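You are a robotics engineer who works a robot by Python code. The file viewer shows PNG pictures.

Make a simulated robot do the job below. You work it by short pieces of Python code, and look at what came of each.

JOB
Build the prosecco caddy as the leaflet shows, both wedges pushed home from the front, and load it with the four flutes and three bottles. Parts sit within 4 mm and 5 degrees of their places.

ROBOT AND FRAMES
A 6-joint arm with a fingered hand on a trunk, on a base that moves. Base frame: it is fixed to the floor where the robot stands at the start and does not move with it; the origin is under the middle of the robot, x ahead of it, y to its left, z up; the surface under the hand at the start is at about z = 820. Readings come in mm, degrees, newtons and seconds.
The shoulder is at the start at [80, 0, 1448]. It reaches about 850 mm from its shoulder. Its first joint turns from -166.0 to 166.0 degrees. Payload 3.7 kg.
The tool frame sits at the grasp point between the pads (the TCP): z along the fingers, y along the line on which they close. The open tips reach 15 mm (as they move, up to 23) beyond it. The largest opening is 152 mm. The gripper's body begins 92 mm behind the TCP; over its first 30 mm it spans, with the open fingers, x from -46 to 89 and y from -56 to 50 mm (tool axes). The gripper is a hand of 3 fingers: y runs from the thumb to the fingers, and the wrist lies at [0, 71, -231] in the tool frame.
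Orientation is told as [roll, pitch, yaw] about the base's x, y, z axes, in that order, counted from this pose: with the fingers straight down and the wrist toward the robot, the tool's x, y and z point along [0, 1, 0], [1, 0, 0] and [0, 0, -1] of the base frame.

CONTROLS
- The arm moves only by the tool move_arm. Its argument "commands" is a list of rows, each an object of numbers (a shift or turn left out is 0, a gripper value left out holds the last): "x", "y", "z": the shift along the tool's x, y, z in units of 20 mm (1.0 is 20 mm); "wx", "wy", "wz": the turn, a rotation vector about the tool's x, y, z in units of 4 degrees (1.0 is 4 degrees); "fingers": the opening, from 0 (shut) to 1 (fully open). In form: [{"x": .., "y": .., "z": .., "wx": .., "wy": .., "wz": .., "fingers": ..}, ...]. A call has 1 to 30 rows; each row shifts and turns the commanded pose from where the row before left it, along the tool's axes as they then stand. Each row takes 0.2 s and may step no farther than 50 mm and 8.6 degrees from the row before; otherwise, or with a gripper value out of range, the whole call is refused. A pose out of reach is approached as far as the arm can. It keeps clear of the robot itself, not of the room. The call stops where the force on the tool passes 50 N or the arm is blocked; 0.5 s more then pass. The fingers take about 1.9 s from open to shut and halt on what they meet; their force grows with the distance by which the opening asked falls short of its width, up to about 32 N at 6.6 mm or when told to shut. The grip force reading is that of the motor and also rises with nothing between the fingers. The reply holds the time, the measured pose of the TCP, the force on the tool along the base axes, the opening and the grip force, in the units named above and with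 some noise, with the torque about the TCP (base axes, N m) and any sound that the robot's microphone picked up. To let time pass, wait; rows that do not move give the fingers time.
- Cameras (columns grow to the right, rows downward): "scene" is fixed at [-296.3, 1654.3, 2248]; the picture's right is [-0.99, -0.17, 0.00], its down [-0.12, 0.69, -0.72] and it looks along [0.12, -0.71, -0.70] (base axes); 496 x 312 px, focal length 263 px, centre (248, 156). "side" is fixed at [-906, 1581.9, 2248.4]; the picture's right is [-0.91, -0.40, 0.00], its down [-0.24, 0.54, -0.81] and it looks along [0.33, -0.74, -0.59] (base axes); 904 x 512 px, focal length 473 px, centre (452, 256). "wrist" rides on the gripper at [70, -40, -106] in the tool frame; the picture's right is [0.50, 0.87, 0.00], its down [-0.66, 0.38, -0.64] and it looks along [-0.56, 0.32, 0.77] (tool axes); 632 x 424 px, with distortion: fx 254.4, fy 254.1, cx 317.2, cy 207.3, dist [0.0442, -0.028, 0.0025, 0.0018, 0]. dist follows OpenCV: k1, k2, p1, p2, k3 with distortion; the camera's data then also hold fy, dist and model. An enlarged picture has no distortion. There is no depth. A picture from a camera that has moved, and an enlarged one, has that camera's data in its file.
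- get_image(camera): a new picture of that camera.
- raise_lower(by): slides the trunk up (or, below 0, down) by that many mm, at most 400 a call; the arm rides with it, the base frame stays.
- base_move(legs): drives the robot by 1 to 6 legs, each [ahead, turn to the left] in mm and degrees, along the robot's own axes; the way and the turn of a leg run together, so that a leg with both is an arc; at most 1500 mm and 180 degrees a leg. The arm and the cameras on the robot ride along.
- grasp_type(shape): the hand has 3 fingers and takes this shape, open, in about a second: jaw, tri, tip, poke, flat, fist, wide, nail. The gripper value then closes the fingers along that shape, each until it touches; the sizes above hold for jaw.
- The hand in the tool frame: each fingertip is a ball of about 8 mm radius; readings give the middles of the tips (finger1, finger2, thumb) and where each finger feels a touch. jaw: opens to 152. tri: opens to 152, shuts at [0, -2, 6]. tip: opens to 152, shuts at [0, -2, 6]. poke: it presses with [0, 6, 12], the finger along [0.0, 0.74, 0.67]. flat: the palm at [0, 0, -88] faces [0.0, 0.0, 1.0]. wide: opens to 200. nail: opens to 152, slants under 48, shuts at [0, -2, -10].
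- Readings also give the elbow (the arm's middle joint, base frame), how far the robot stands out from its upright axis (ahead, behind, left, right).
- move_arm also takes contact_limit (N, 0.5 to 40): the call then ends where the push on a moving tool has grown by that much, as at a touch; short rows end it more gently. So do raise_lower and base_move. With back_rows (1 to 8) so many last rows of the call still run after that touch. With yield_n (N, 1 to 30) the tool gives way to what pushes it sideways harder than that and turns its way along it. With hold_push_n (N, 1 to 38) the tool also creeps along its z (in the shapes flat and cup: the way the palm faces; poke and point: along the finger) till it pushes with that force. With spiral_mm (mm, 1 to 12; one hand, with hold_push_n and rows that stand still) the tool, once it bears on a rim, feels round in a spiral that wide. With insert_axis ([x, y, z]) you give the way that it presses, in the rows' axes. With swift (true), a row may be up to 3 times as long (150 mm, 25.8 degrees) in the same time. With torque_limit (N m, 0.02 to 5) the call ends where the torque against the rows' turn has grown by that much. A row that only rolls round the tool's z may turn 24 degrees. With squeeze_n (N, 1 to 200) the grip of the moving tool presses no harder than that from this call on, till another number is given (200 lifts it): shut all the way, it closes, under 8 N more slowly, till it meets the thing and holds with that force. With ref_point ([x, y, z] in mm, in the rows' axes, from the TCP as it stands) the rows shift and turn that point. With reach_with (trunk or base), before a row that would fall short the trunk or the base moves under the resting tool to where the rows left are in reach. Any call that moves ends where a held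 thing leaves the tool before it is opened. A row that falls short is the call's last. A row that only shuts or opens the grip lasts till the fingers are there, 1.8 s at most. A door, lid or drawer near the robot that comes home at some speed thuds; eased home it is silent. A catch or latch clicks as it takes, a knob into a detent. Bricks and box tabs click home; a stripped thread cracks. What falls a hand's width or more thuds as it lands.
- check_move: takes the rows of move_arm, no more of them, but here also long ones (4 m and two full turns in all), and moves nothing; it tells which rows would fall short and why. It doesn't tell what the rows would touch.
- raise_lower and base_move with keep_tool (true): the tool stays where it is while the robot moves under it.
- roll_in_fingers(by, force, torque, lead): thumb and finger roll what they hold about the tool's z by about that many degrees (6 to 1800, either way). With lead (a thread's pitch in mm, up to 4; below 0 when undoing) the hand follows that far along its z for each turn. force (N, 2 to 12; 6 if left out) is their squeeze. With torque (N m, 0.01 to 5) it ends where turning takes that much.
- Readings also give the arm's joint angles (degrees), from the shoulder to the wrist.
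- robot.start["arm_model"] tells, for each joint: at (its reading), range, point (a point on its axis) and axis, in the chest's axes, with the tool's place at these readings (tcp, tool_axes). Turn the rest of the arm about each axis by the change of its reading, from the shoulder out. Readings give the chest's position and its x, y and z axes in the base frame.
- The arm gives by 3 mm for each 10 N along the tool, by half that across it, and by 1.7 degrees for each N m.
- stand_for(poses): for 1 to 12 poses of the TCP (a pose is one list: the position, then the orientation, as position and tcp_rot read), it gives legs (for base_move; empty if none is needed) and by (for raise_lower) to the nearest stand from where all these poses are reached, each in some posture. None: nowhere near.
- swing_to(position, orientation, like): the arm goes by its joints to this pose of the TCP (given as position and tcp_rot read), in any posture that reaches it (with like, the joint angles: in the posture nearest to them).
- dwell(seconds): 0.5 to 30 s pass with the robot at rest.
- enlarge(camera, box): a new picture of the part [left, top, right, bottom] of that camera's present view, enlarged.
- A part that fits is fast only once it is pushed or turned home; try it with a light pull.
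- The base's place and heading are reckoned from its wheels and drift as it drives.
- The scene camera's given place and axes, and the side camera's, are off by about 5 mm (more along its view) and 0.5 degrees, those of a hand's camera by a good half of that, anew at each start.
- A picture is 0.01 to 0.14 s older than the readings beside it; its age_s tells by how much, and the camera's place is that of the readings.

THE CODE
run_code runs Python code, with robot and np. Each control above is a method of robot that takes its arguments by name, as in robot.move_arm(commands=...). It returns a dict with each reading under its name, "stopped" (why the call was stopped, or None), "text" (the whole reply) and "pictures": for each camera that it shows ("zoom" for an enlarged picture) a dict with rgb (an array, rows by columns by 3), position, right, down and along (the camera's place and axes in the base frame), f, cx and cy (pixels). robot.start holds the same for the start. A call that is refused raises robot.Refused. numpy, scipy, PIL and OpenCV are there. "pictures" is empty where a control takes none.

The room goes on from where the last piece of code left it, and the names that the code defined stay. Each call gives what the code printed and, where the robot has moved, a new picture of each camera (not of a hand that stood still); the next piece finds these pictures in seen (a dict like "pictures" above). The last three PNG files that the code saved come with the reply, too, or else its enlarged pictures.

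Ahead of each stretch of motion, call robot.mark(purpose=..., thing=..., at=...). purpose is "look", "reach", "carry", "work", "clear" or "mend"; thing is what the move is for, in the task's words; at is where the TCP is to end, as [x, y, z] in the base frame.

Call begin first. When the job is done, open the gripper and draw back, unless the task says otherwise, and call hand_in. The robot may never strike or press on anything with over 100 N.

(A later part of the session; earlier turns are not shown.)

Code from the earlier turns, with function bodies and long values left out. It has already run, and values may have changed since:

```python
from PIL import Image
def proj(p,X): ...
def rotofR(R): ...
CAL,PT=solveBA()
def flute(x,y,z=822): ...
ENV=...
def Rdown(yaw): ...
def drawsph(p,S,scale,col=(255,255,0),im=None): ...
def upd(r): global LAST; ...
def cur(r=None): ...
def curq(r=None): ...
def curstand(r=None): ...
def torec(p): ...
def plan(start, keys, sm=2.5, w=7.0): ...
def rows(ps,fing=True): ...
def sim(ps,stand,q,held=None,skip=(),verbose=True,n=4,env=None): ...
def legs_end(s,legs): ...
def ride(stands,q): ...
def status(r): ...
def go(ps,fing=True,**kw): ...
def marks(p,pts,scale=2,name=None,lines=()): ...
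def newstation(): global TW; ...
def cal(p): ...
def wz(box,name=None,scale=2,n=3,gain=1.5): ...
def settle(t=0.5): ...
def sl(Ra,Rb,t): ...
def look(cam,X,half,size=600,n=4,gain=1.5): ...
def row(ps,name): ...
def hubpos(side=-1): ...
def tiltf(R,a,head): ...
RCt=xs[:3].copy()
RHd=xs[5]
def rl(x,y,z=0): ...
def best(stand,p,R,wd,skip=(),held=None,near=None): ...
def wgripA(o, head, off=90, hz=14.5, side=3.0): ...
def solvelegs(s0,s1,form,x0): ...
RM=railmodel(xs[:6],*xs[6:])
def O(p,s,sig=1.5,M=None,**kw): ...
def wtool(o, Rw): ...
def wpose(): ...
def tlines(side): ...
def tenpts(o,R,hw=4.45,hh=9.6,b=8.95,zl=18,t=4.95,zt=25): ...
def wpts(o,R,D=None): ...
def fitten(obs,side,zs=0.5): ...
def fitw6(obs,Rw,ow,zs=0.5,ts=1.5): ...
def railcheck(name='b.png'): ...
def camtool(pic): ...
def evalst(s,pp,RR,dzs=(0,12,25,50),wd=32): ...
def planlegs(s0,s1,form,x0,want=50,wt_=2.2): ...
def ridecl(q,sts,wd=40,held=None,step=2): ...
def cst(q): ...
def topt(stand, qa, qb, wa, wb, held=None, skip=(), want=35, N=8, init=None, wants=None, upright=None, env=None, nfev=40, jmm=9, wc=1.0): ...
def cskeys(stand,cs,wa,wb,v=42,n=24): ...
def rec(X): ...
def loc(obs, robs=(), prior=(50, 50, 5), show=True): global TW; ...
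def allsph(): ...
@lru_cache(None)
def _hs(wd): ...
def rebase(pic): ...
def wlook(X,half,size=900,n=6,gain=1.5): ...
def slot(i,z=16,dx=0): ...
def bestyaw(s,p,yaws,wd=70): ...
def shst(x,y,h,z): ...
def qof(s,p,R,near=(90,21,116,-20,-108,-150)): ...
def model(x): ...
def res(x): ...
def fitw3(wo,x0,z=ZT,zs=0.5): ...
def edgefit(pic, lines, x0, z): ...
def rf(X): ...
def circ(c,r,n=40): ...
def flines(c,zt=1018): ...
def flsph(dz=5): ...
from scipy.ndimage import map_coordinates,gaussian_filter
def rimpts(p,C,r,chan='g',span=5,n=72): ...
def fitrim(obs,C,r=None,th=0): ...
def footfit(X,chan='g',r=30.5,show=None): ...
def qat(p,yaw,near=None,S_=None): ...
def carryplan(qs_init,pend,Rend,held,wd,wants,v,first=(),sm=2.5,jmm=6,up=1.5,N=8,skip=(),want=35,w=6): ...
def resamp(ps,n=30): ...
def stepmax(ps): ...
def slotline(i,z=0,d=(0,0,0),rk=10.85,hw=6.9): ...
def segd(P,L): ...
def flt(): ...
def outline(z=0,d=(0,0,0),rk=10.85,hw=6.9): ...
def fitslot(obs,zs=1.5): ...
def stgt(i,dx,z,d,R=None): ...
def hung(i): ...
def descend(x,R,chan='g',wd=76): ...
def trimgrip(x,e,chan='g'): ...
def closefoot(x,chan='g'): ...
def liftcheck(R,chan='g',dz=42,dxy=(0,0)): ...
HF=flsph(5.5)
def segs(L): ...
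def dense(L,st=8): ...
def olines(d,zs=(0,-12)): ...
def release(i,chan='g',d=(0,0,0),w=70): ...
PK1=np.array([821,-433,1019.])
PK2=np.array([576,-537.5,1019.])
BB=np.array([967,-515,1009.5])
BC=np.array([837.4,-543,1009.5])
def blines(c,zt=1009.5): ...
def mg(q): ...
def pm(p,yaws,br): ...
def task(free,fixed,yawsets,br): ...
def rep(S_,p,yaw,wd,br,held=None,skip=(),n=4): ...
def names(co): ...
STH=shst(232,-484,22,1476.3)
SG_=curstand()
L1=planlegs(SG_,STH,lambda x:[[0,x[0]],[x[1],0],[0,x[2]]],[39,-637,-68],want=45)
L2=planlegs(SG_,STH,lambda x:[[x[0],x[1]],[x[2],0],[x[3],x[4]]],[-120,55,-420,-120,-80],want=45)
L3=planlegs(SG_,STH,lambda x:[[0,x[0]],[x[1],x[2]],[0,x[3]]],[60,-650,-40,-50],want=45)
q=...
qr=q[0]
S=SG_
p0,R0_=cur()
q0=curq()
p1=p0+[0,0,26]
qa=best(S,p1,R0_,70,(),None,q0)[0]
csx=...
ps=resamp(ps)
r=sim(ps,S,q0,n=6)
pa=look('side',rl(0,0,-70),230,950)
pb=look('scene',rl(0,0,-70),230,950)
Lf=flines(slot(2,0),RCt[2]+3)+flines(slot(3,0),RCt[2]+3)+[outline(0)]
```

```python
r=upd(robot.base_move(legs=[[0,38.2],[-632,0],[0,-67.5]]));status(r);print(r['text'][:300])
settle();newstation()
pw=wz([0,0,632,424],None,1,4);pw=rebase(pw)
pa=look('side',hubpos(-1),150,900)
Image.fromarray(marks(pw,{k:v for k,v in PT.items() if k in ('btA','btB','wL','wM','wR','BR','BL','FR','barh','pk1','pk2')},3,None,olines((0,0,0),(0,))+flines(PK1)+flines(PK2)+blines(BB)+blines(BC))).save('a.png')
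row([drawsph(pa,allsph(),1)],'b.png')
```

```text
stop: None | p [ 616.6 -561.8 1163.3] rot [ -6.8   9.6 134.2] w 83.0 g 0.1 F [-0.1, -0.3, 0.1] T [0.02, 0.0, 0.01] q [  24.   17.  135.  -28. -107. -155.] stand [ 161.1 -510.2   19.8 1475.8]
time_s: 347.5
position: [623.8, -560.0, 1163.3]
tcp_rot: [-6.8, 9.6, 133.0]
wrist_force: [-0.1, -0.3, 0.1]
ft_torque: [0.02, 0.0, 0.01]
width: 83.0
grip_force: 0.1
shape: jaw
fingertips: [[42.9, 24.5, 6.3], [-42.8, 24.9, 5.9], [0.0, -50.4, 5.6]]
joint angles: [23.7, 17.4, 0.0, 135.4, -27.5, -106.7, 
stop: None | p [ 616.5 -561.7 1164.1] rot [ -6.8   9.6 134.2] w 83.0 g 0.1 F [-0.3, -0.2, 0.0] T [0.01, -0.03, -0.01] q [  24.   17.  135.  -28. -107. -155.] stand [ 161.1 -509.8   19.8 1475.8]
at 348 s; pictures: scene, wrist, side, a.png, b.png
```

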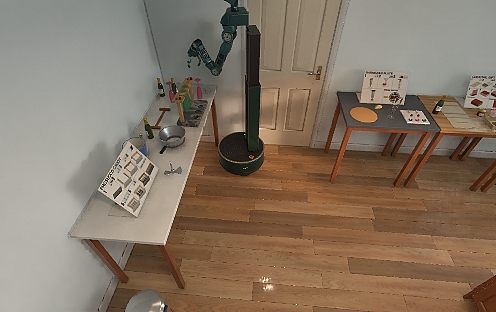

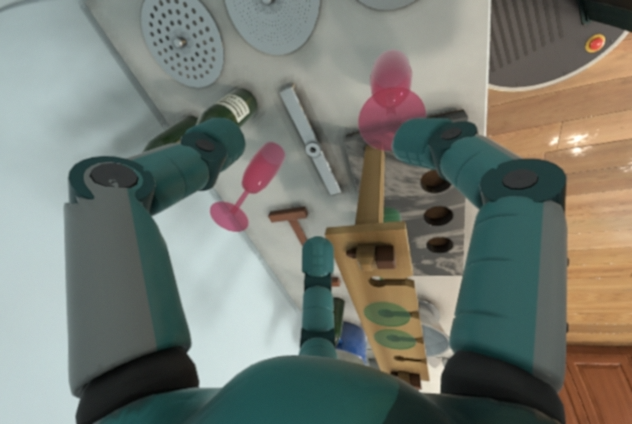

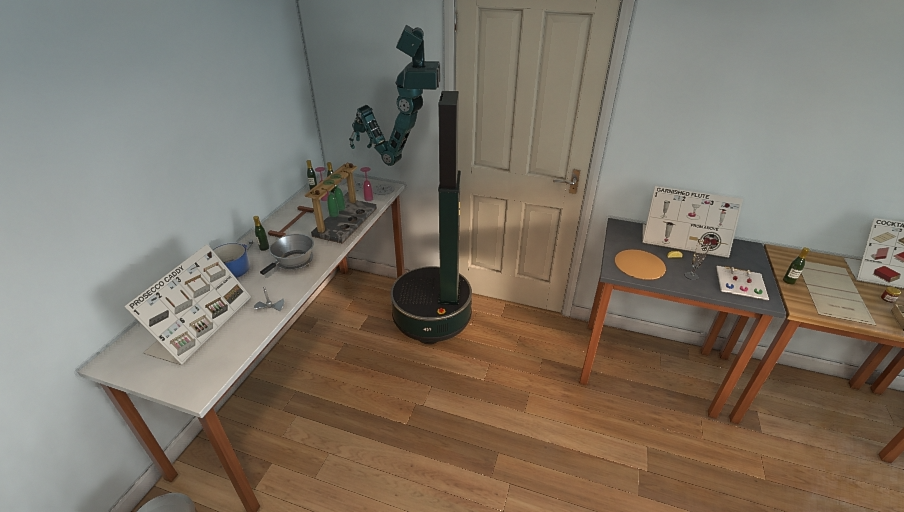

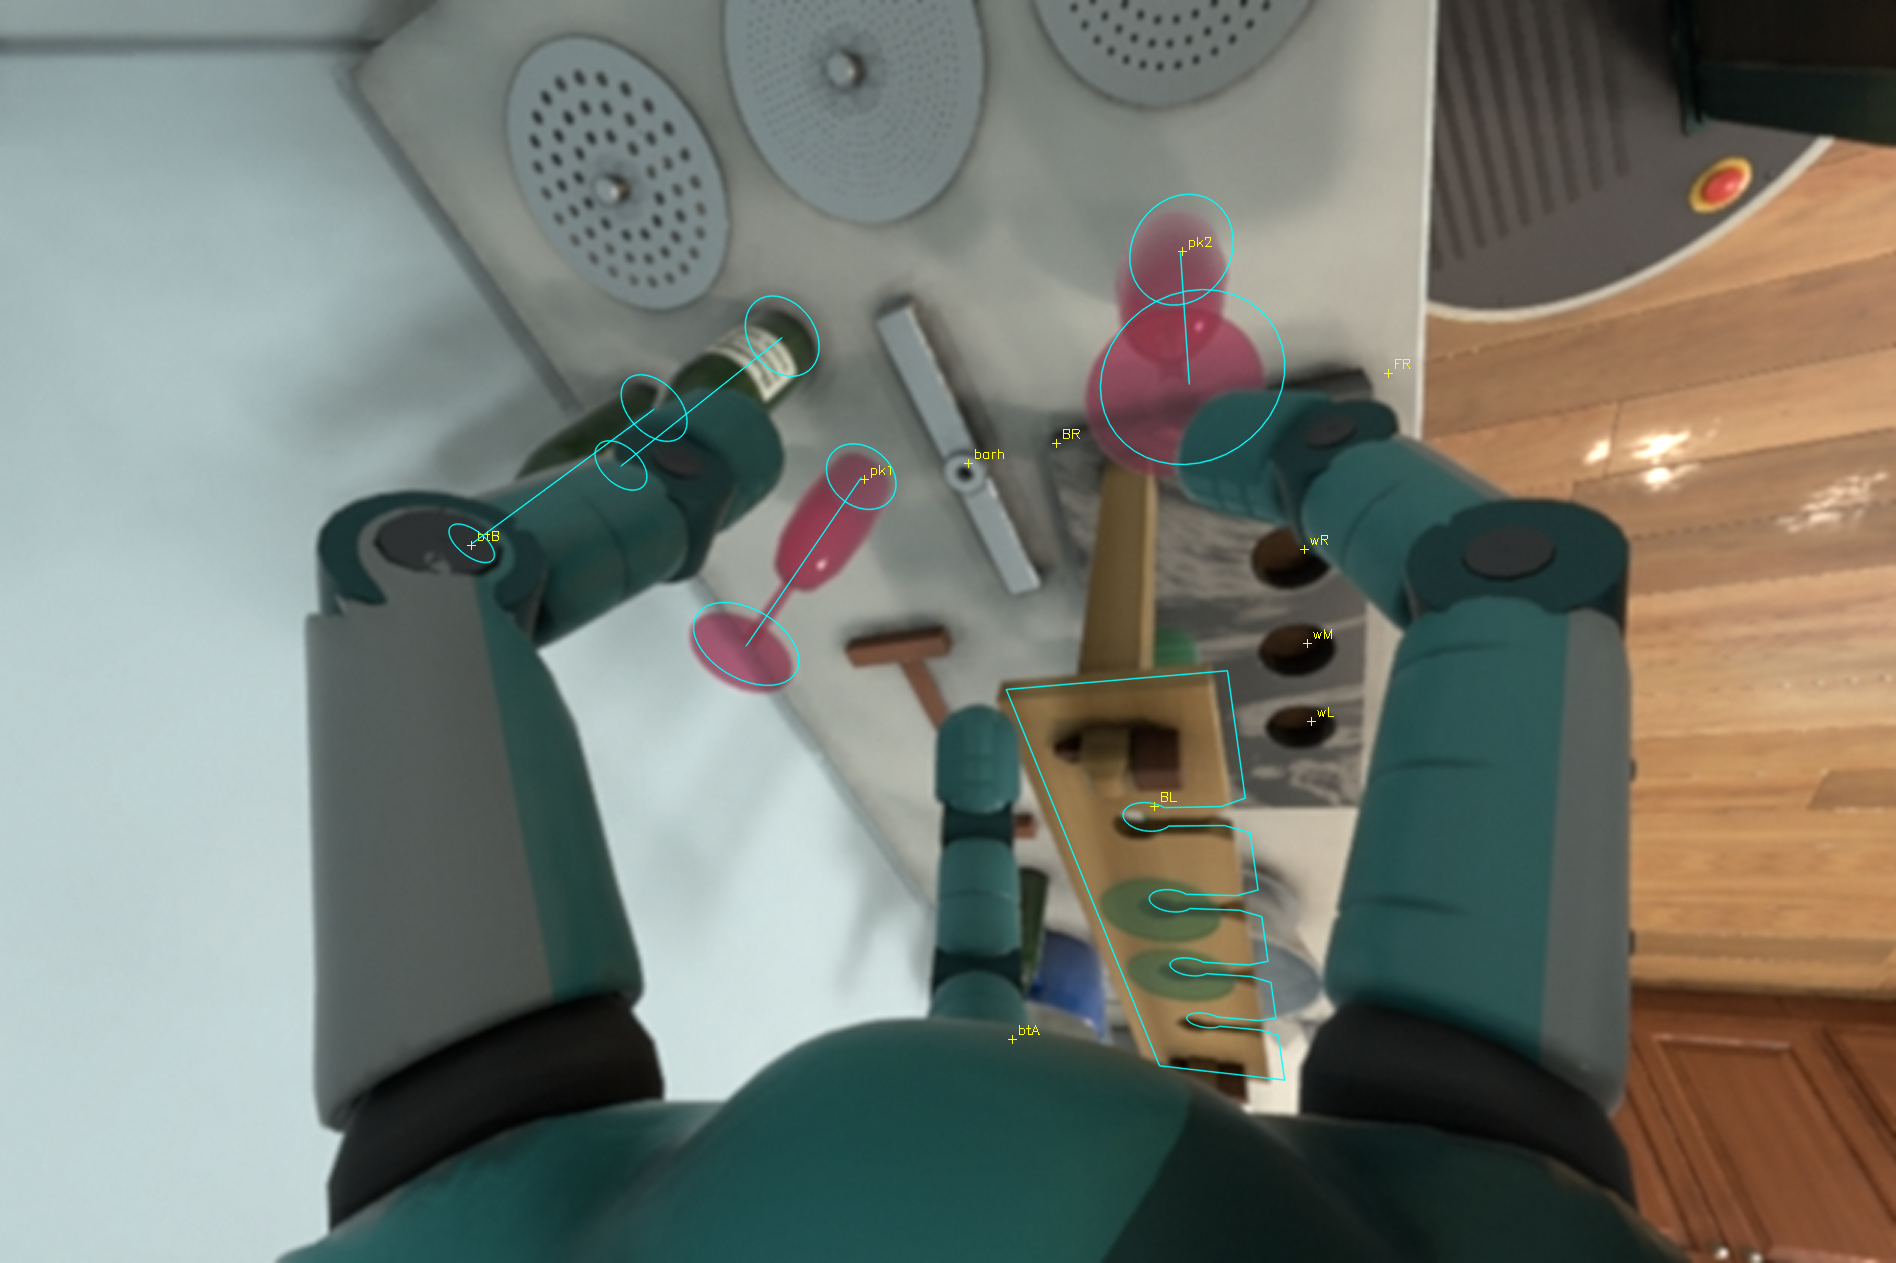

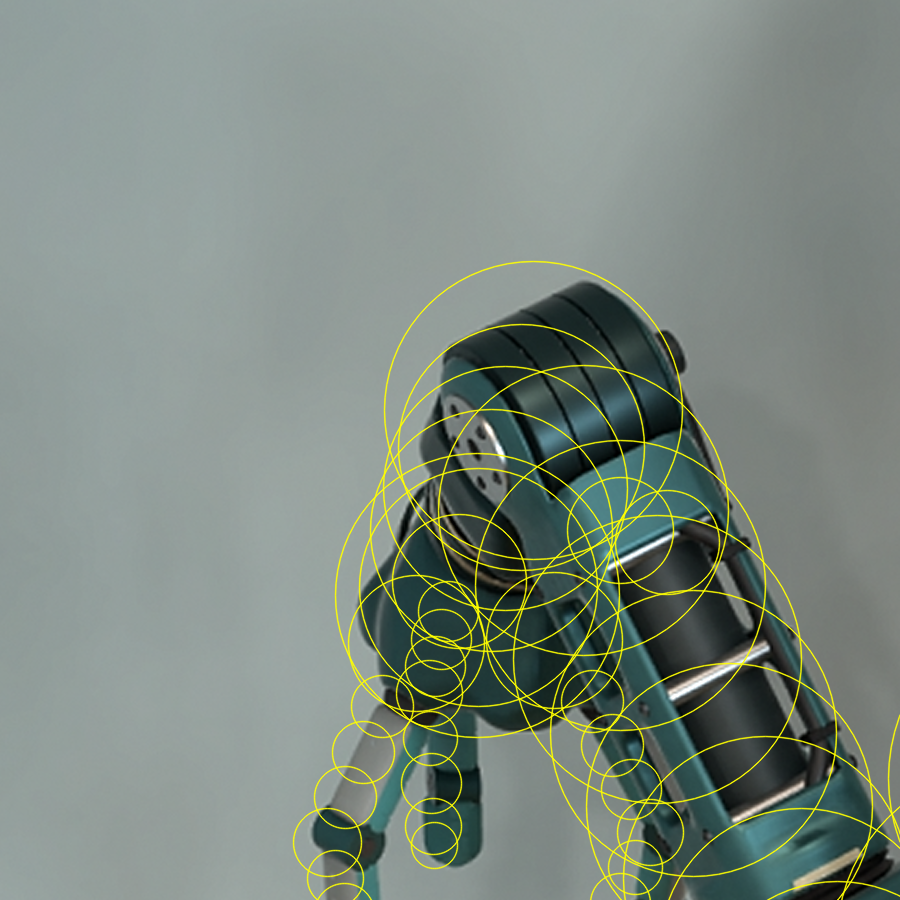

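```python
print(list(RM.keys()))
PT['pk1f']=PK1.copy()
loc(O(pw,3,1.0,RM,tFR=(1214,683),tBR=(1001,697),k4=(1138,828),k1=(1200,1022),tFL=(1270,1081))+O(pw,3,1.0,PT,wR=(1290,560),wM=(1297,650),wL=(1301,727),barh=(964,473),pk1f=(742,652)))
print([np.round(proj(cal(pa),hubpos(s)),0) for s in (-1,1)])
pw1=wlook(rl(0,-140,0),70,1000);pw2=wlook(PK2,55,1000)
row([marks(pw1,{},1,None,olines((0,0,0),(0,))),marks(pw2,{},1,None,[circ(PK2,30.5),circ(PK2-[0,0,196.7],28)])],'a.png')
```

```text
['tBL', 'bBL', 'hLBL', 'hRBL', 'tFL', 'bFL', 'hLFL', 'hRFL', 'tFR', 'bFR', 'hLFR', 'hRFR', 'tBR', 'bBR', 'hLBR', 'hRBR', 'm1lt', 'm1lb', 'm1rt', 'm1rb', 'k1', 'm2lt', 'm2lb', 'm2rt', 'm2rb', 'k2', 'm3lt', 'm3lb', 'm3rt', 'm3rb', 'k3', 'm4lt', 'm4lb', 'm4rt', 'm4rb', 'k4']
res [ 0.2  0.2 -0.8  0.7 -0.  -1.2 -2.1  0.5  0.4  0.4  1.5 -0.4  0.2  0.4  0.1  0.3  0.1 -0.9 -0.2  0.3] 
shift [ -4.   -10.42   0.56] stand [ 157.1 -520.2   20.4 1475.8] tcp [ 613.  -567.7 1164.1]
[array([472., 445.]), array([644., 360.])]
at 348 s; pictures: a.png
```

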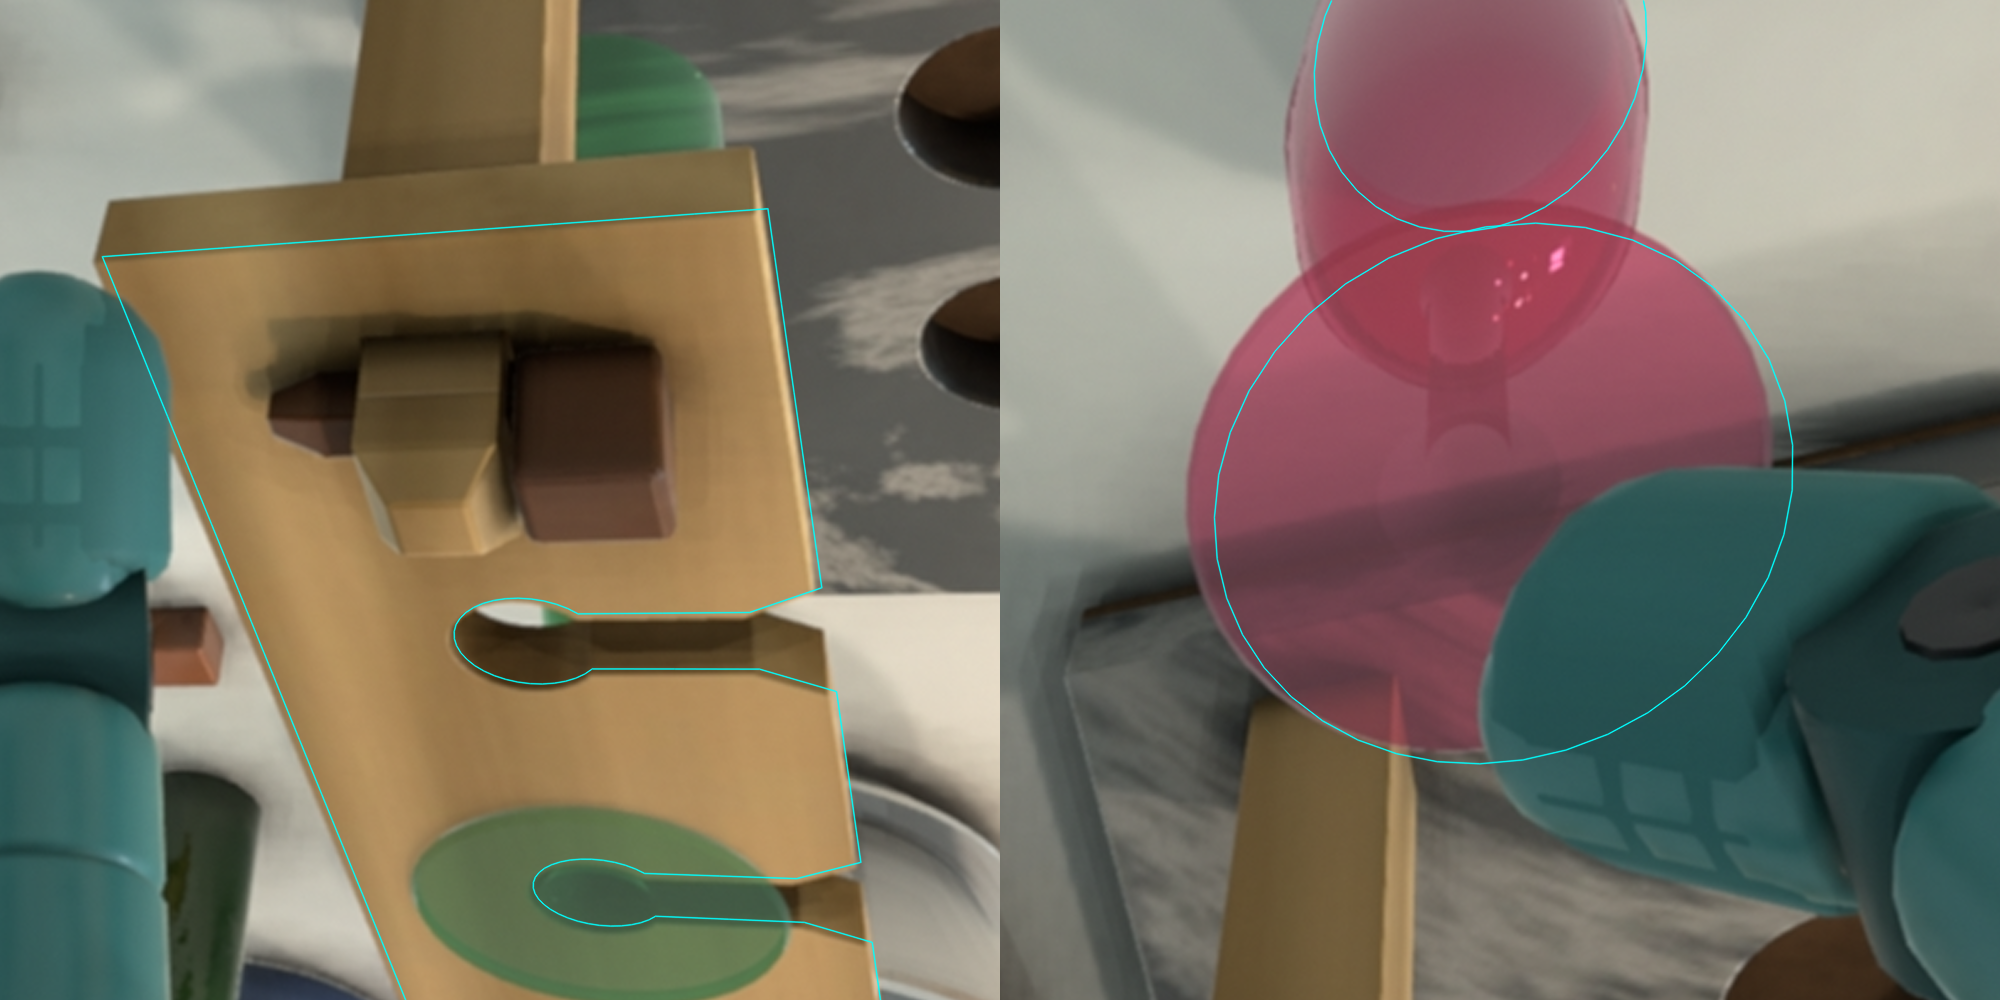

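```python
x,im=footfit(PK2+[2,-2,0],'p');xp2=x.copy()
ENV['pink2']=flute(x[0],x[1]);S=curstand()
for yaw in (100,108,115,122,130):
    for z in (1025,1050,1075):
        rep(S,[x[0],x[1],z],yaw,78,-1,None,(('pink2','fing'),),2)
row([im],'a.png')
```

```text
foot [ 578.4 -540.6 1020.5] e 0.05 46 in tool [ 21.4  66.9 132.7] minus tcp [ -34.6   27.1 -143.6]
   [ 578. -541. 1025.] 100 [  17.   10.  112.  -43. -110. -116.] jm 5 [(('rail', 'fing'), 34), (('postR', 'fing'), 47)]
   [ 578. -541. 1050.] 100 [  17.   12.  115.  -44. -114. -120.] jm 1 [(('rail', 'fing'), 37), (('tenR', 'fing'), 52)]
   none [ 578. -541. 1075.] 100
   [ 578. -541. 1025.] 108 [  17.    9.  114.  -40. -106. -122.] jm 10 [(('rail', 'fing'), 27), (('postR', 'fing'), 40)]
   [ 578. -541. 1050.] 108 [  17.   11.  117.  -41. -110. -126.] jm 5 [(('rail', 'fing'), 30), (('tenR', 'fing'), 45)]
   [ 578. -541. 1075.] 108 [  17.   13.  120.  -43. -114. -130.] jm 2 [(('rail', 'fing'), 36), (('tenR', 'fing'), 47)]
   [ 578. -541. 1025.] 115 [  18.    7.  116.  -38. -102. -127.] jm 13 [(('rail', 'fing'), 21), (('postR', 'fing'), 35)]
   [ 578. -541. 1050.] 115 [  18.    9.  119.  -38. -107. -131.] jm 9 [(('rail', 'fing'), 25), (('tenR', 'fing'), 40)]
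   [ 578. -541. 1075.] 115 [  18.   12.  122.  -40. -111. -134.] jm 5 [(('rail', 'fing'), 32), (('tenR', 'fing'), 42)]
   [ 578. -541. 1025.] 122 [  18.    6.  117.  -34.  -99. -133.] jm 17 [(('rail', 'fing'), 17), (('postR', 'fing'), 30)]
   [ 578. -541. 1050.] 122 [  18.    8.  121.  -35. -104. -136.] jm 12 [(('rail', 'fing'), 21), (('tenR', 'fing'), 35)]
   [ 578. -541. 1075.] 122 [  18.   11.  124.  -36. -108. -139.] jm 8 [(('rail', 'fing'), 28), (('tenR', 'fing'), 38)]
   [ 578. -541. 1025.] 130 [  19.    5.  119.  -30.  -95. -140.] jm 20 [(('rail', 'fing'), 12), (('postR', 'fing'), 26)]
   [ 578. -541. 1050.] 130 [  19.    7.  122.  -31. -100. -142.] jm 16 [(('rail', 'fing'), 18), (('tenR', 'fing'), 31)]
   [ 578. -541. 1075.] 130 [  19.   10.  126.  -31. -105. -145.] jm 11 [(('rail', 'fing'), 25), (('tenR', 'fing'), 34)]
at 348 s; pictures: a.png
```

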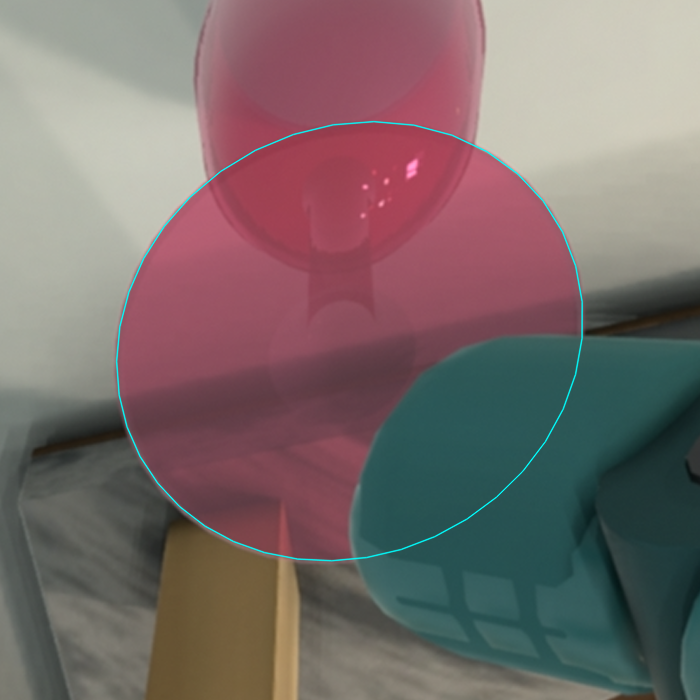

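```python
Rg=Rdown(118);p0,R0_=cur();q0=curq();x=xp2*[1,1,0]+[0,0,1019.7]
ps=plan((p0,R0_,84),[(x+[6,-8,88],sl(R0_,Rg,0.6),84,30),(x+[0,0,42],Rg,84,22)],sm=2,w=6)
r=sim(ps,S,q0,n=6);assert r['jm']>4 and r['cl']>18
rr=go(ps);settle()
x,im=footfit(x,'p');pa=look('side',x+[0,0,20],120,700)
row([im,drawsph(pa,allsph(),1)],'a.png')
```

```text
rows 7 max step 5 jm 8 min|q5| 107 q0 [  24.   17.  135.  -27. -107. -155.] q1 [  18.   10.  121.  -37. -107. -135.]
   [('rail/fing', 27, 7), ('pink2/fing', 33, 7), ('tenR/fing', 37, 7), ('wedgeR/fing', 41, 7), ('postR/fing', 42, 7), ('column/arm', 69, 0)]
stop: None | p [ 579.3 -539.5 1059.7] rot [ -0.2  -0.1 118. ] w 83.0 g 0.0 F [0.0, -0.1, 0.2] T [0.0, 0.0, 0.0] q [  18.   10.  121.  -37. -107. -134.] stand [ 157.1 -520.1   20.4 1475.8]
  err [ 0.9  1.1 -2. ] [ 0.2 -0.1  0. ]
stop: None | p [ 578.8 -540.  1059.4] rot [ -0.2  -0.1 118. ] w 83.0 g 0.1 F [-0.3, 0.2, 0.9] T [-0.01, 0.0, 0.01] q [  18.   10.  121.  -37. -107. -134.] stand [ 157.  -520.2   20.4 1475.8]
foot [ 577.2 -540.5 1017.2] e 0.09 64 in tool [ 1.8  0.3 42.2] minus tcp [ -1.6  -0.4 -42.2]
at 351 s; pictures: scene, wrist, side, a.png
```

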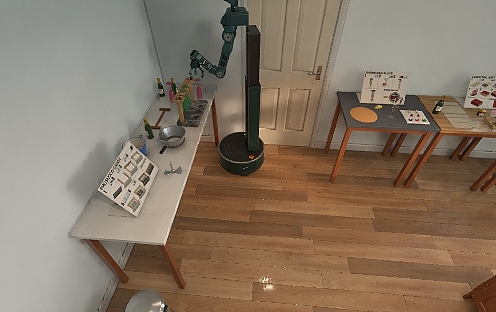

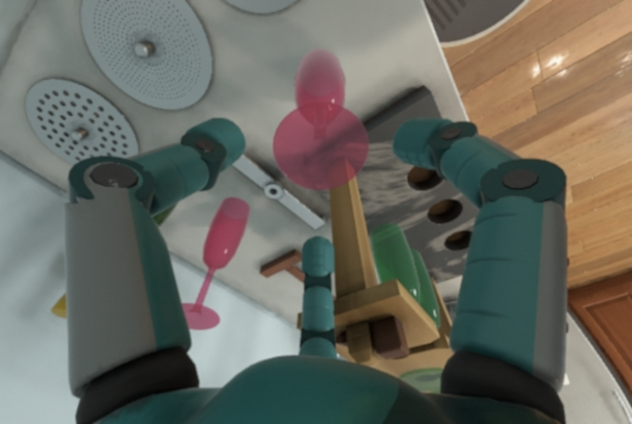

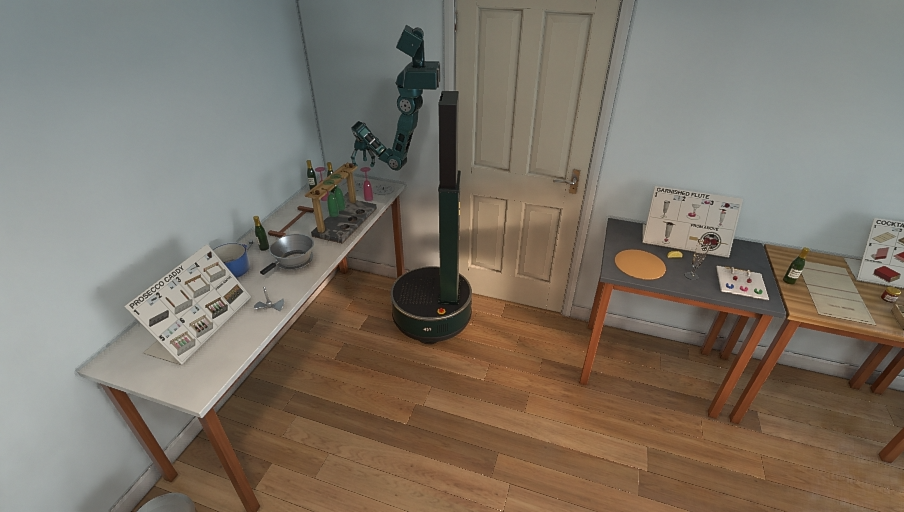

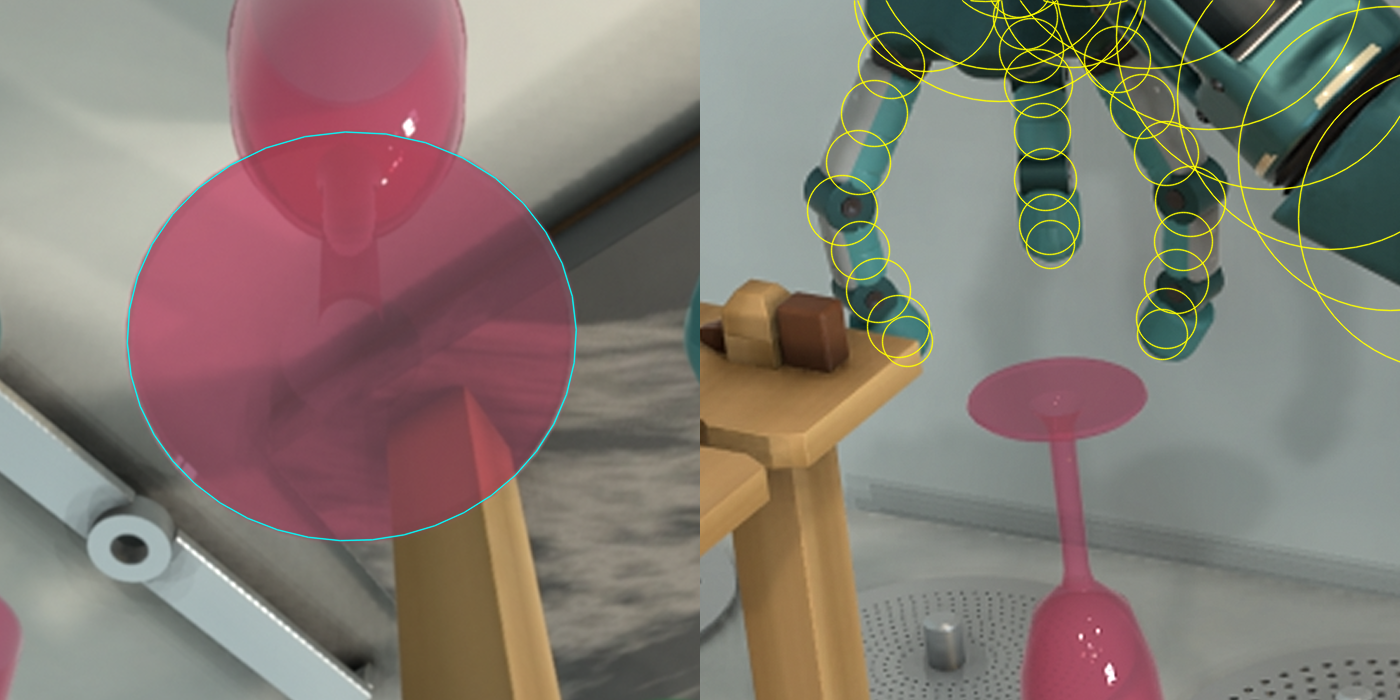

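```python
def rimpts(p,C,r,chan='g',span=5,n=72):
    c=cal(p);im=p['rgb'].astype(float)
    if chan=='g': f=np.log(im[...,1]+8)-np.log(im[...,0]+8);th=0.25
    else: f=im[...,0]-im[...,1];th=30
    f=gaussian_filter(f,1.2);out=[]
    for a in np.linspace(0,2*np.pi,n,endpoint=False):
        rs=np.linspace(r-span,r+span,81);uv=proj(c,np.c_[C[0]+rs*np.cos(a),C[1]+rs*np.sin(a),np.full(81,C[2])])
        v=map_coordinates(f,[uv[:,1]-.5,uv[:,0]-.5],order=1,mode='nearest');hi=v[:12].mean();lo=v[-12:].mean()
        if hi-lo<th: continue
        i=np.argmin(np.gradient(v)[6:-6])+6;out.append(uv[i])
    return np.array(out)
x,im=footfit(x,'p')
pa=look('side',x,45,660,8);pb=look('scene',x,45,660,8)
print(fitrim([(p,rimpts(p,x,31,'p')) for p in (pa,pb)],x))
for p in (pa,pb): print(fitrim([(p,rimpts(p,x,31,'p'))],x,30.9))
pz=wlook(x+[-25,0,0],12,700);row([im,marks(pz,{},1,None,[circ(x,30.5,200)])],'a.png')
```

```text
foot [ 577.2 -540.6 1017.5] e 0.05 63 in tool [ 1.8  0.3 41.9] minus tcp [ -1.7  -0.5 -41.9]
(array([ 577.57, -542.23, 1017.67,   31.86]), np.float64(0.6276623435477973), 127)
(array([ 529.82, -473.84, 1057.43,   31.  ]), np.float64(0.7788522880511728), 69)
(array([ 551.14, -475.74, 1055.06,   31.  ]), np.float64(0.4392728652981539), 58)
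at 351 s; pictures: a.png
```

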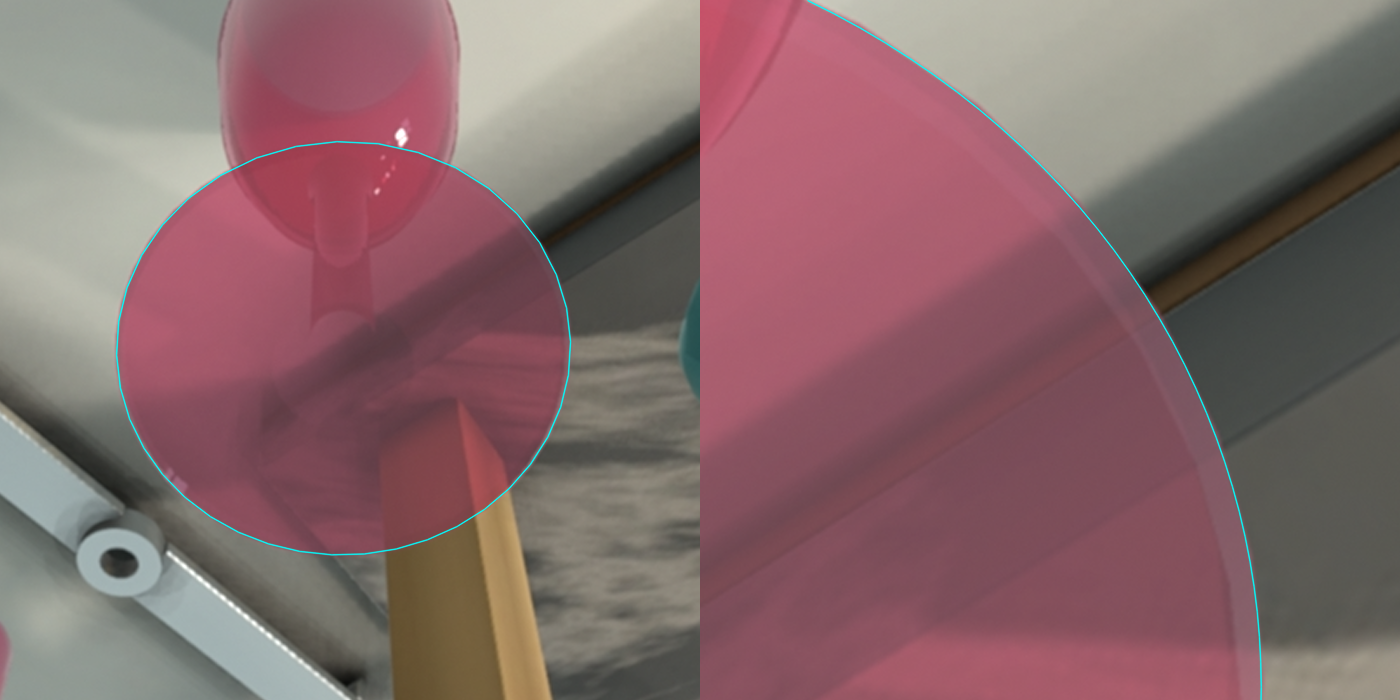

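```python
x,im,e=descend(x,Rg,'p')
if not (np.hypot(e[0],e[1])<2.2 and 4.0<e[2]<6.8): x,im,e=trimgrip(x,e,'p')
if np.hypot(e[0],e[1])<2.2 and 4.0<e[2]<7: x,im=closefoot(x,'p')
pa=look('side',x-[0,0,70],140,700);row([im,marks(pa,{},1,None,flines(x))],'a.png')
```

```text
stop: None | p [ 579.1 -540.5 1025.2] rot [  0.2   0.2 118. ] w 75.4 g 0.0 F [0.4, -0.3, -0.3] T [0.0, 0.01, -0.01] q [  18.    7.  116.  -36. -101. -130.] stand [ 157.  -520.2   20.4 1475.8]
  err [2.  0.  2.1] [-0.3  0.1  0. ]
stop: None | p [ 579.2 -540.5 1025.4] rot [  0.1   0.2 118. ] w 75.7 g 0.0 F [-0.7, -0.2, -0.6] T [0.01, -0.01, 0.01] q [  18.    7.  116.  -36. -101. -130.] stand [ 157.  -520.1   20.4 1475.8]
foot [ 578.9 -539.4 1019.9] e 0.12 64 in tool [-0.2  1.2  5.5] minus tcp [-0.4  1.1 -5.5]
stop: None | p [ 579.2 -540.5 1025.2] rot [  0.2   0.2 118. ] w 56.8 g 7.5 F [-0.1, 0.0, 0.5] T [-0.01, 0.02, 0.02] q [  18.    7.  116.  -36. -101. -130.] stand [ 157.1 -520.2   20.4 1475.8]
[[25.6, 15.6, 6.7], [-27.9, 16.0, 6.5], [-1.2, -29.6, 6.7]] [-0.05, 0.17, -0.06]
foot [ 580.  -538.9 1019.6] e 0.16 64 in tool [-1.5  1.1  5.6] minus tcp [ 0.8  1.7 -5.6]
at 355 s; pictures: scene, wrist, side, a.png
```

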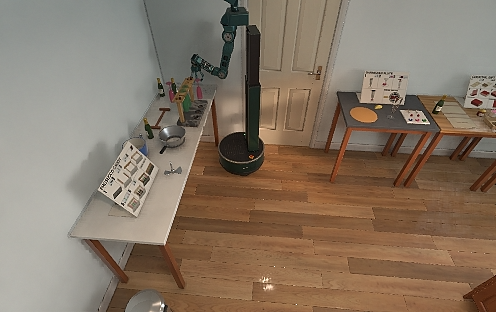

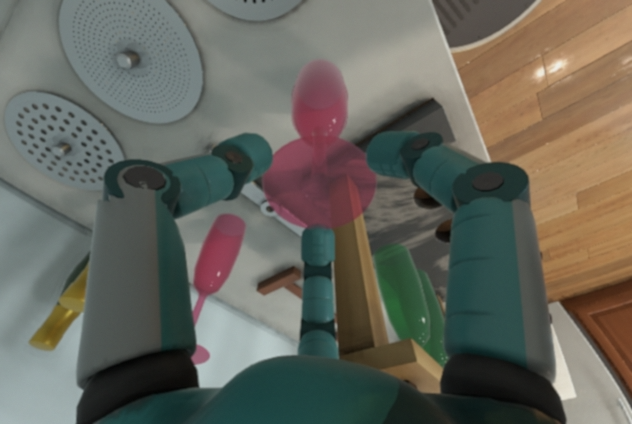

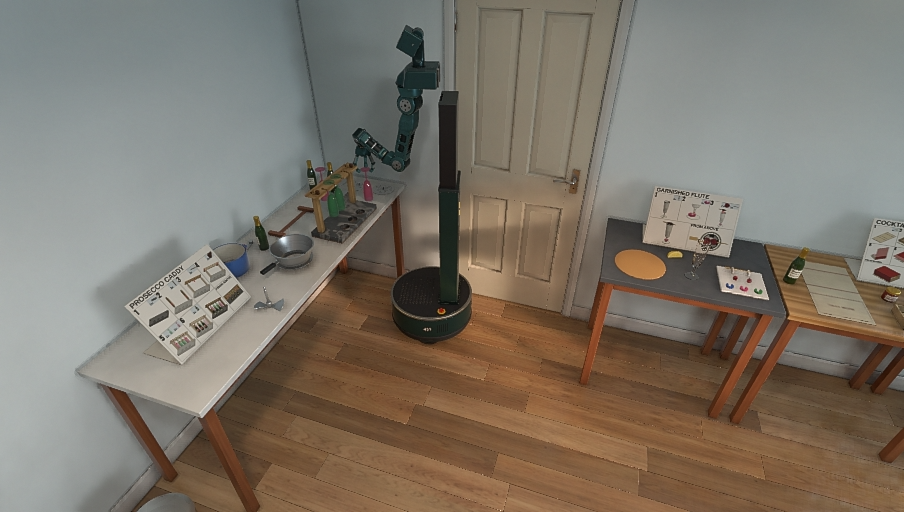

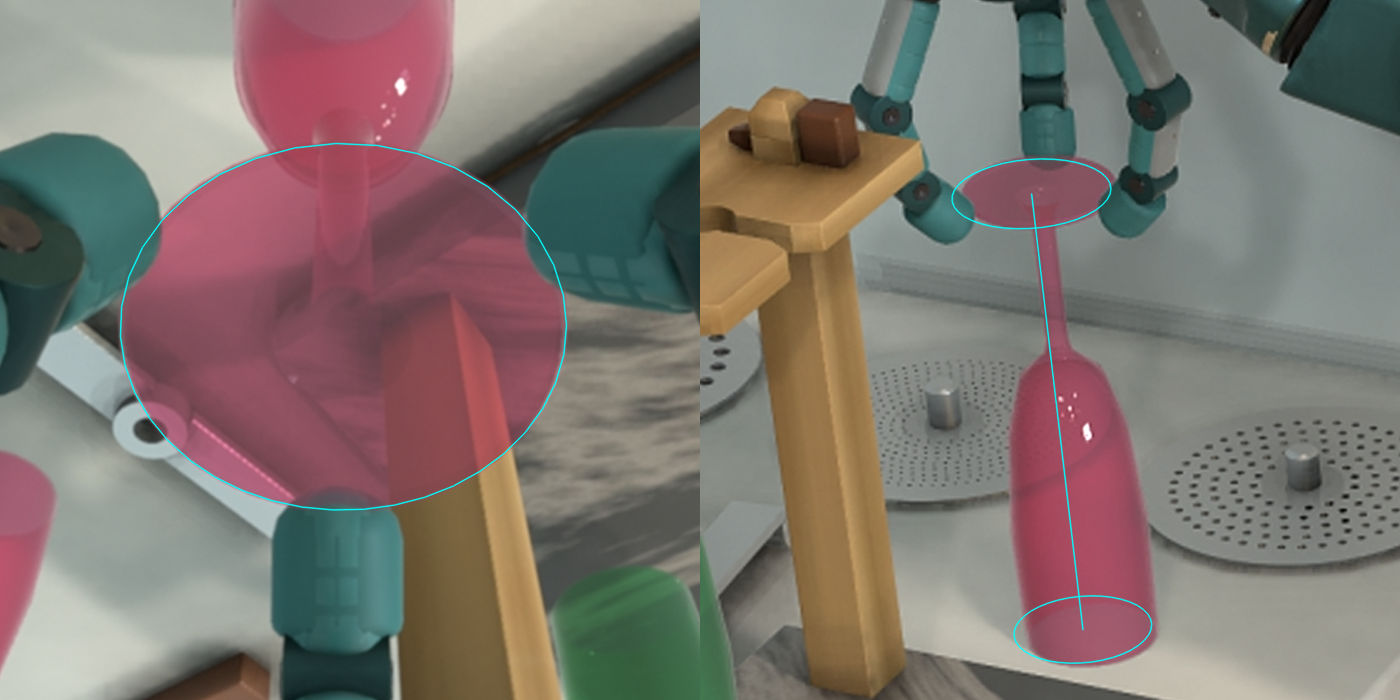

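```python
ENV.pop('pink2',None)
robot.mark(purpose='carry',thing='pink flute',at=torec(slot(1,17)))
e,im,ok=liftcheck(Rdown(120),'p',dz=40,dxy=(-3,-2));print(ok);FT=e.copy()
S=curstand();Rs=Rdown(RHd+187)
Qi=[best(S,np.array(p,float),Rdown(y),57,(),HF,curq())[0] for p,y in [([535,-505,1090],140),([515,-430,1100],162),([505,-330,1102],178),([505,-230,1103],186)]]
ps,r=carryplan(Qi,slot(1,25,-66),Rs,HF,57,{('rail','fing'):22,('rail','held'):32,('postR','held'):40,('hung2','held'):38,('hung3','held'):38,('wedgeR','fing'):30,('plate','held'):30},[22,34,38,36,30,18],sm=2.5,jmm=7,N=8)
print(stepmax(ps))
for i in range(0,len(ps),2): print(i,np.round(ps[i][0]),np.round(np.degrees(ps[i][1][:2,2]),1),np.round(r['qs'][i]))
row([im],'a.png')
```

```text
stop: None | p [ 574.2 -543.1 1065.7] rot [ -0.1  -0.2 119.8] w 56.8 g 7.7 F [0.0, 0.4, -0.8] T [0.0, -0.01, 0.0] q [  19.   10.  123.  -36. -107. -137.] stand [ 157.1 -520.1   20.4 1475.8]
  err [-2.  -0.6  0.5] [ 0.2  0.  -0.2]
stop: None | p [ 574.3 -543.2 1065.8] rot [ -0.1  -0.2 119.7] w 56.8 g 6.9 F [-0.8, -0.5, -1.3] T [0.0, 0.0, 0.01] q [  19.   10.  123.  -36. -107. -137.] stand [ 157.2 -520.2   20.4 1475.8]
[[25.6, 15.7, 5.7], [-27.9, 16.2, 5.7], [-0.3, -29.7, 6.3]] [0.01, 0.09, -0.97]
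foot [ 575.1 -541.4 1060.3] e 0.23 64 in tool [-1.5  1.2  5.5] minus tcp [ 0.8  1.8 -5.5]
True
  topt cost 293
  rows 22 max step 5 jm 4 min|q5| 100 q0 [  19.   10.  123.  -36. -107. -137.] q1 [ -35.   26.  107.  -27. -100. -148.]
   [('rail/fing', 10, 22), ('rail/held', 19, 22), ('wedgeR/fing', 21, 10), ('hung3/fing', 32, 14), ('tenR/fing', 35, 10), ('hung2/fing', 37, 17), ('tenL/fing', 37, 22), ('hung3/held', 37, 14), ('wedgeL/fing', 38, 22), ('hung2/held', 39, 18)]
(np.float64(31.484316097397787), np.float64(5.8404496629143186))
0 [ 574. -543. 1066.] [-0.   0.2] [  19.   10.  123.  -36. -107. -137.]
2 [ 563. -538. 1073.] [0.1 0.1] [  18.    8.  127.  -35. -108. -141.]
4 [ 541. -521. 1086.] [ 0.3 -0.1] [  15.    5.  135.  -32. -108. -148.]
6 [ 528. -494. 1094.] [ 0.3 -0.6] [  11.    3.  140.  -29. -109. -154.]
8 [ 518. -456. 1101.] [-0.3 -1.1] [   3.    3.  142.  -27. -111. -158.]
10 [ 511. -413. 1107.] [-0.1 -1.2] [  -5.    4.  143.  -25. -111. -160.]
12 [ 512. -363. 1111.] [ 0.9 -0.3] [ -12.    6.  141.  -22. -110. -162.]
14 [ 507. -303. 1116.] [0.9 0.3] [ -21.   10.  137.  -22. -109. -162.]
16 [ 502. -244. 1120.] [0.2 0.1] [ -29.   16.  129.  -24. -109. -159.]
18 [ 508. -196. 1120.] [-0.1  0.2] [ -33.   21.  120.  -26. -107. -154.]
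20 [ 522. -164. 1110.] [-0.1  0.1] [ -34.   25.  110.  -27. -102. -150.]
22 [ 529. -154. 1104.] [0. 0.] [ -35.   26.  107.  -27. -100. -148.]
at 357 s; pictures: scene, wrist, side, a.png
```

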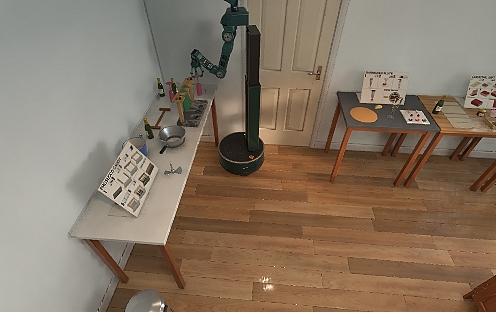

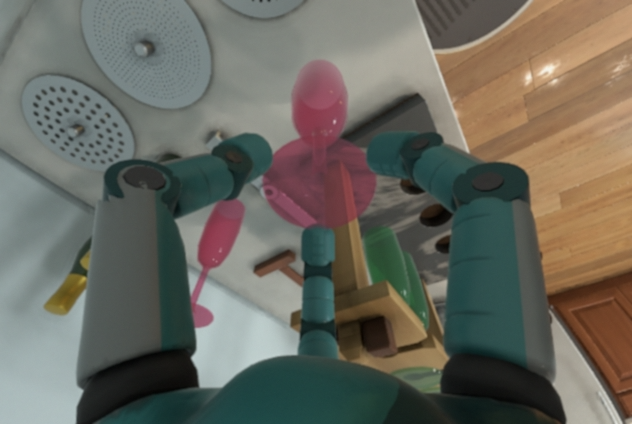

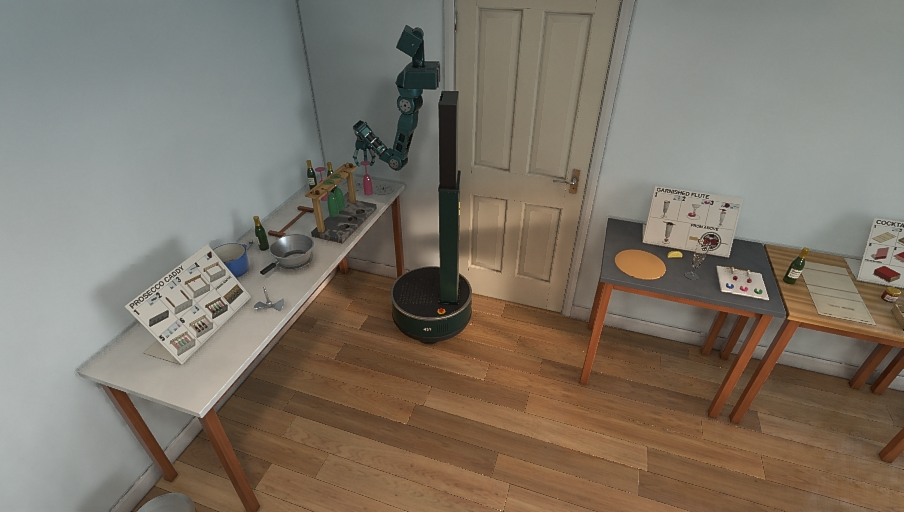

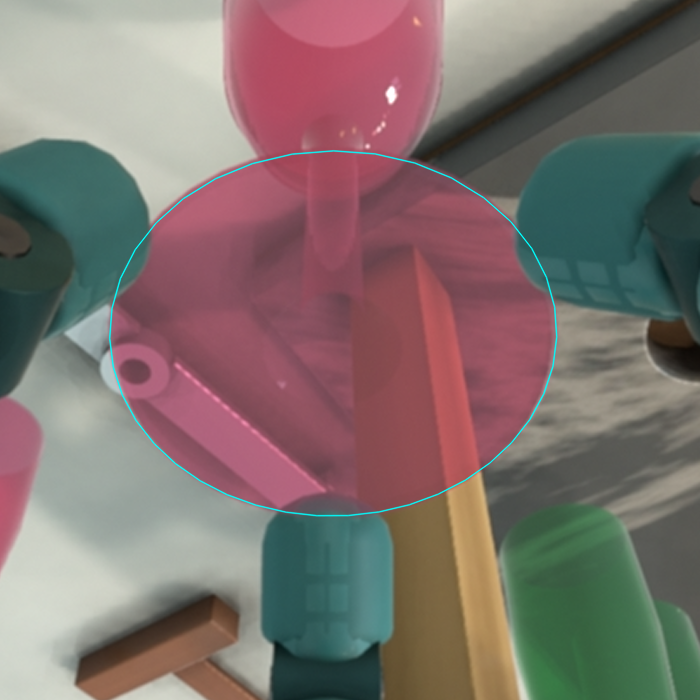

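```python
t=robot.check_move(commands=rows(ps,False))['text'];print(t)
if t.startswith('every row'):
    rr=go(ps,fing=False);r=settle();print(r['touch'],r['mean force'])
    pc,Rc=cur();x,im=footfit(pc+Rc@FT,'p');FT=Rc.T@(x-pc)
    pw=wlook(slot(1,0,-22),42,1000);pw3=wlook(rl(-25,165,0),45,1000)
    row([marks(pw,{},1,None,olines((0,0,0),(0,))+flt()),marks(pw3,{},1,None,olines((0,0,0),(0,)))],'a.png')
    pa=look('side',pc-[0,0,100],140,800);pb=look('scene',pc-[0,0,100],140,800);row([marks(pa,{},1,None,flt()),marks(pb,{},1,None,flt())],'b.png')
```

```text
every row is in reach
fingertips at the last pose, as now bent (base frame): [[539.0, -178.0, 1096.0], [528.0, -114.0, 1096.0], [587.0, -138.0, 1096.0]]
stop: None | p [ 526.5 -153.5 1102.5] rot [   0.3   -0.2 -169.3] w 56.7 g 7.7 F [-0.4, 0.1, -1.2] T [-0.03, -0.02, 0.03] q [ -35.   26.  106.  -27. -100. -148.] stand [ 156.7 -520.6   20.4 1475.7]
  err [-2.4  0.8 -1.2] [-0.3  0.1  0.4]
stop: None | p [ 526.4 -153.8 1102.6] rot [   0.2   -0.2 -169.3] w 56.7 g 7.5 F [-0.8, -1.0, -1.8] T [-0.03, 0.06, 0.03] q [ -35.   26.  106.  -27. -100. -148.] stand [ 156.7 -520.7   20.4 1475.7]
[[26.0, 15.5, 5.9], [-27.8, 16.2, 5.9], [-1.2, -30.6, 5.6]] [0.08, 0.24, -1.26]
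foot [ 525.1 -152.5 1096.7] e 0.25 66 in tool [-1.6  1.   5.9] minus tcp [-1.3  1.3 -5.9]
at 362 s; pictures: scene, wrist, side, a.png, b.png
```

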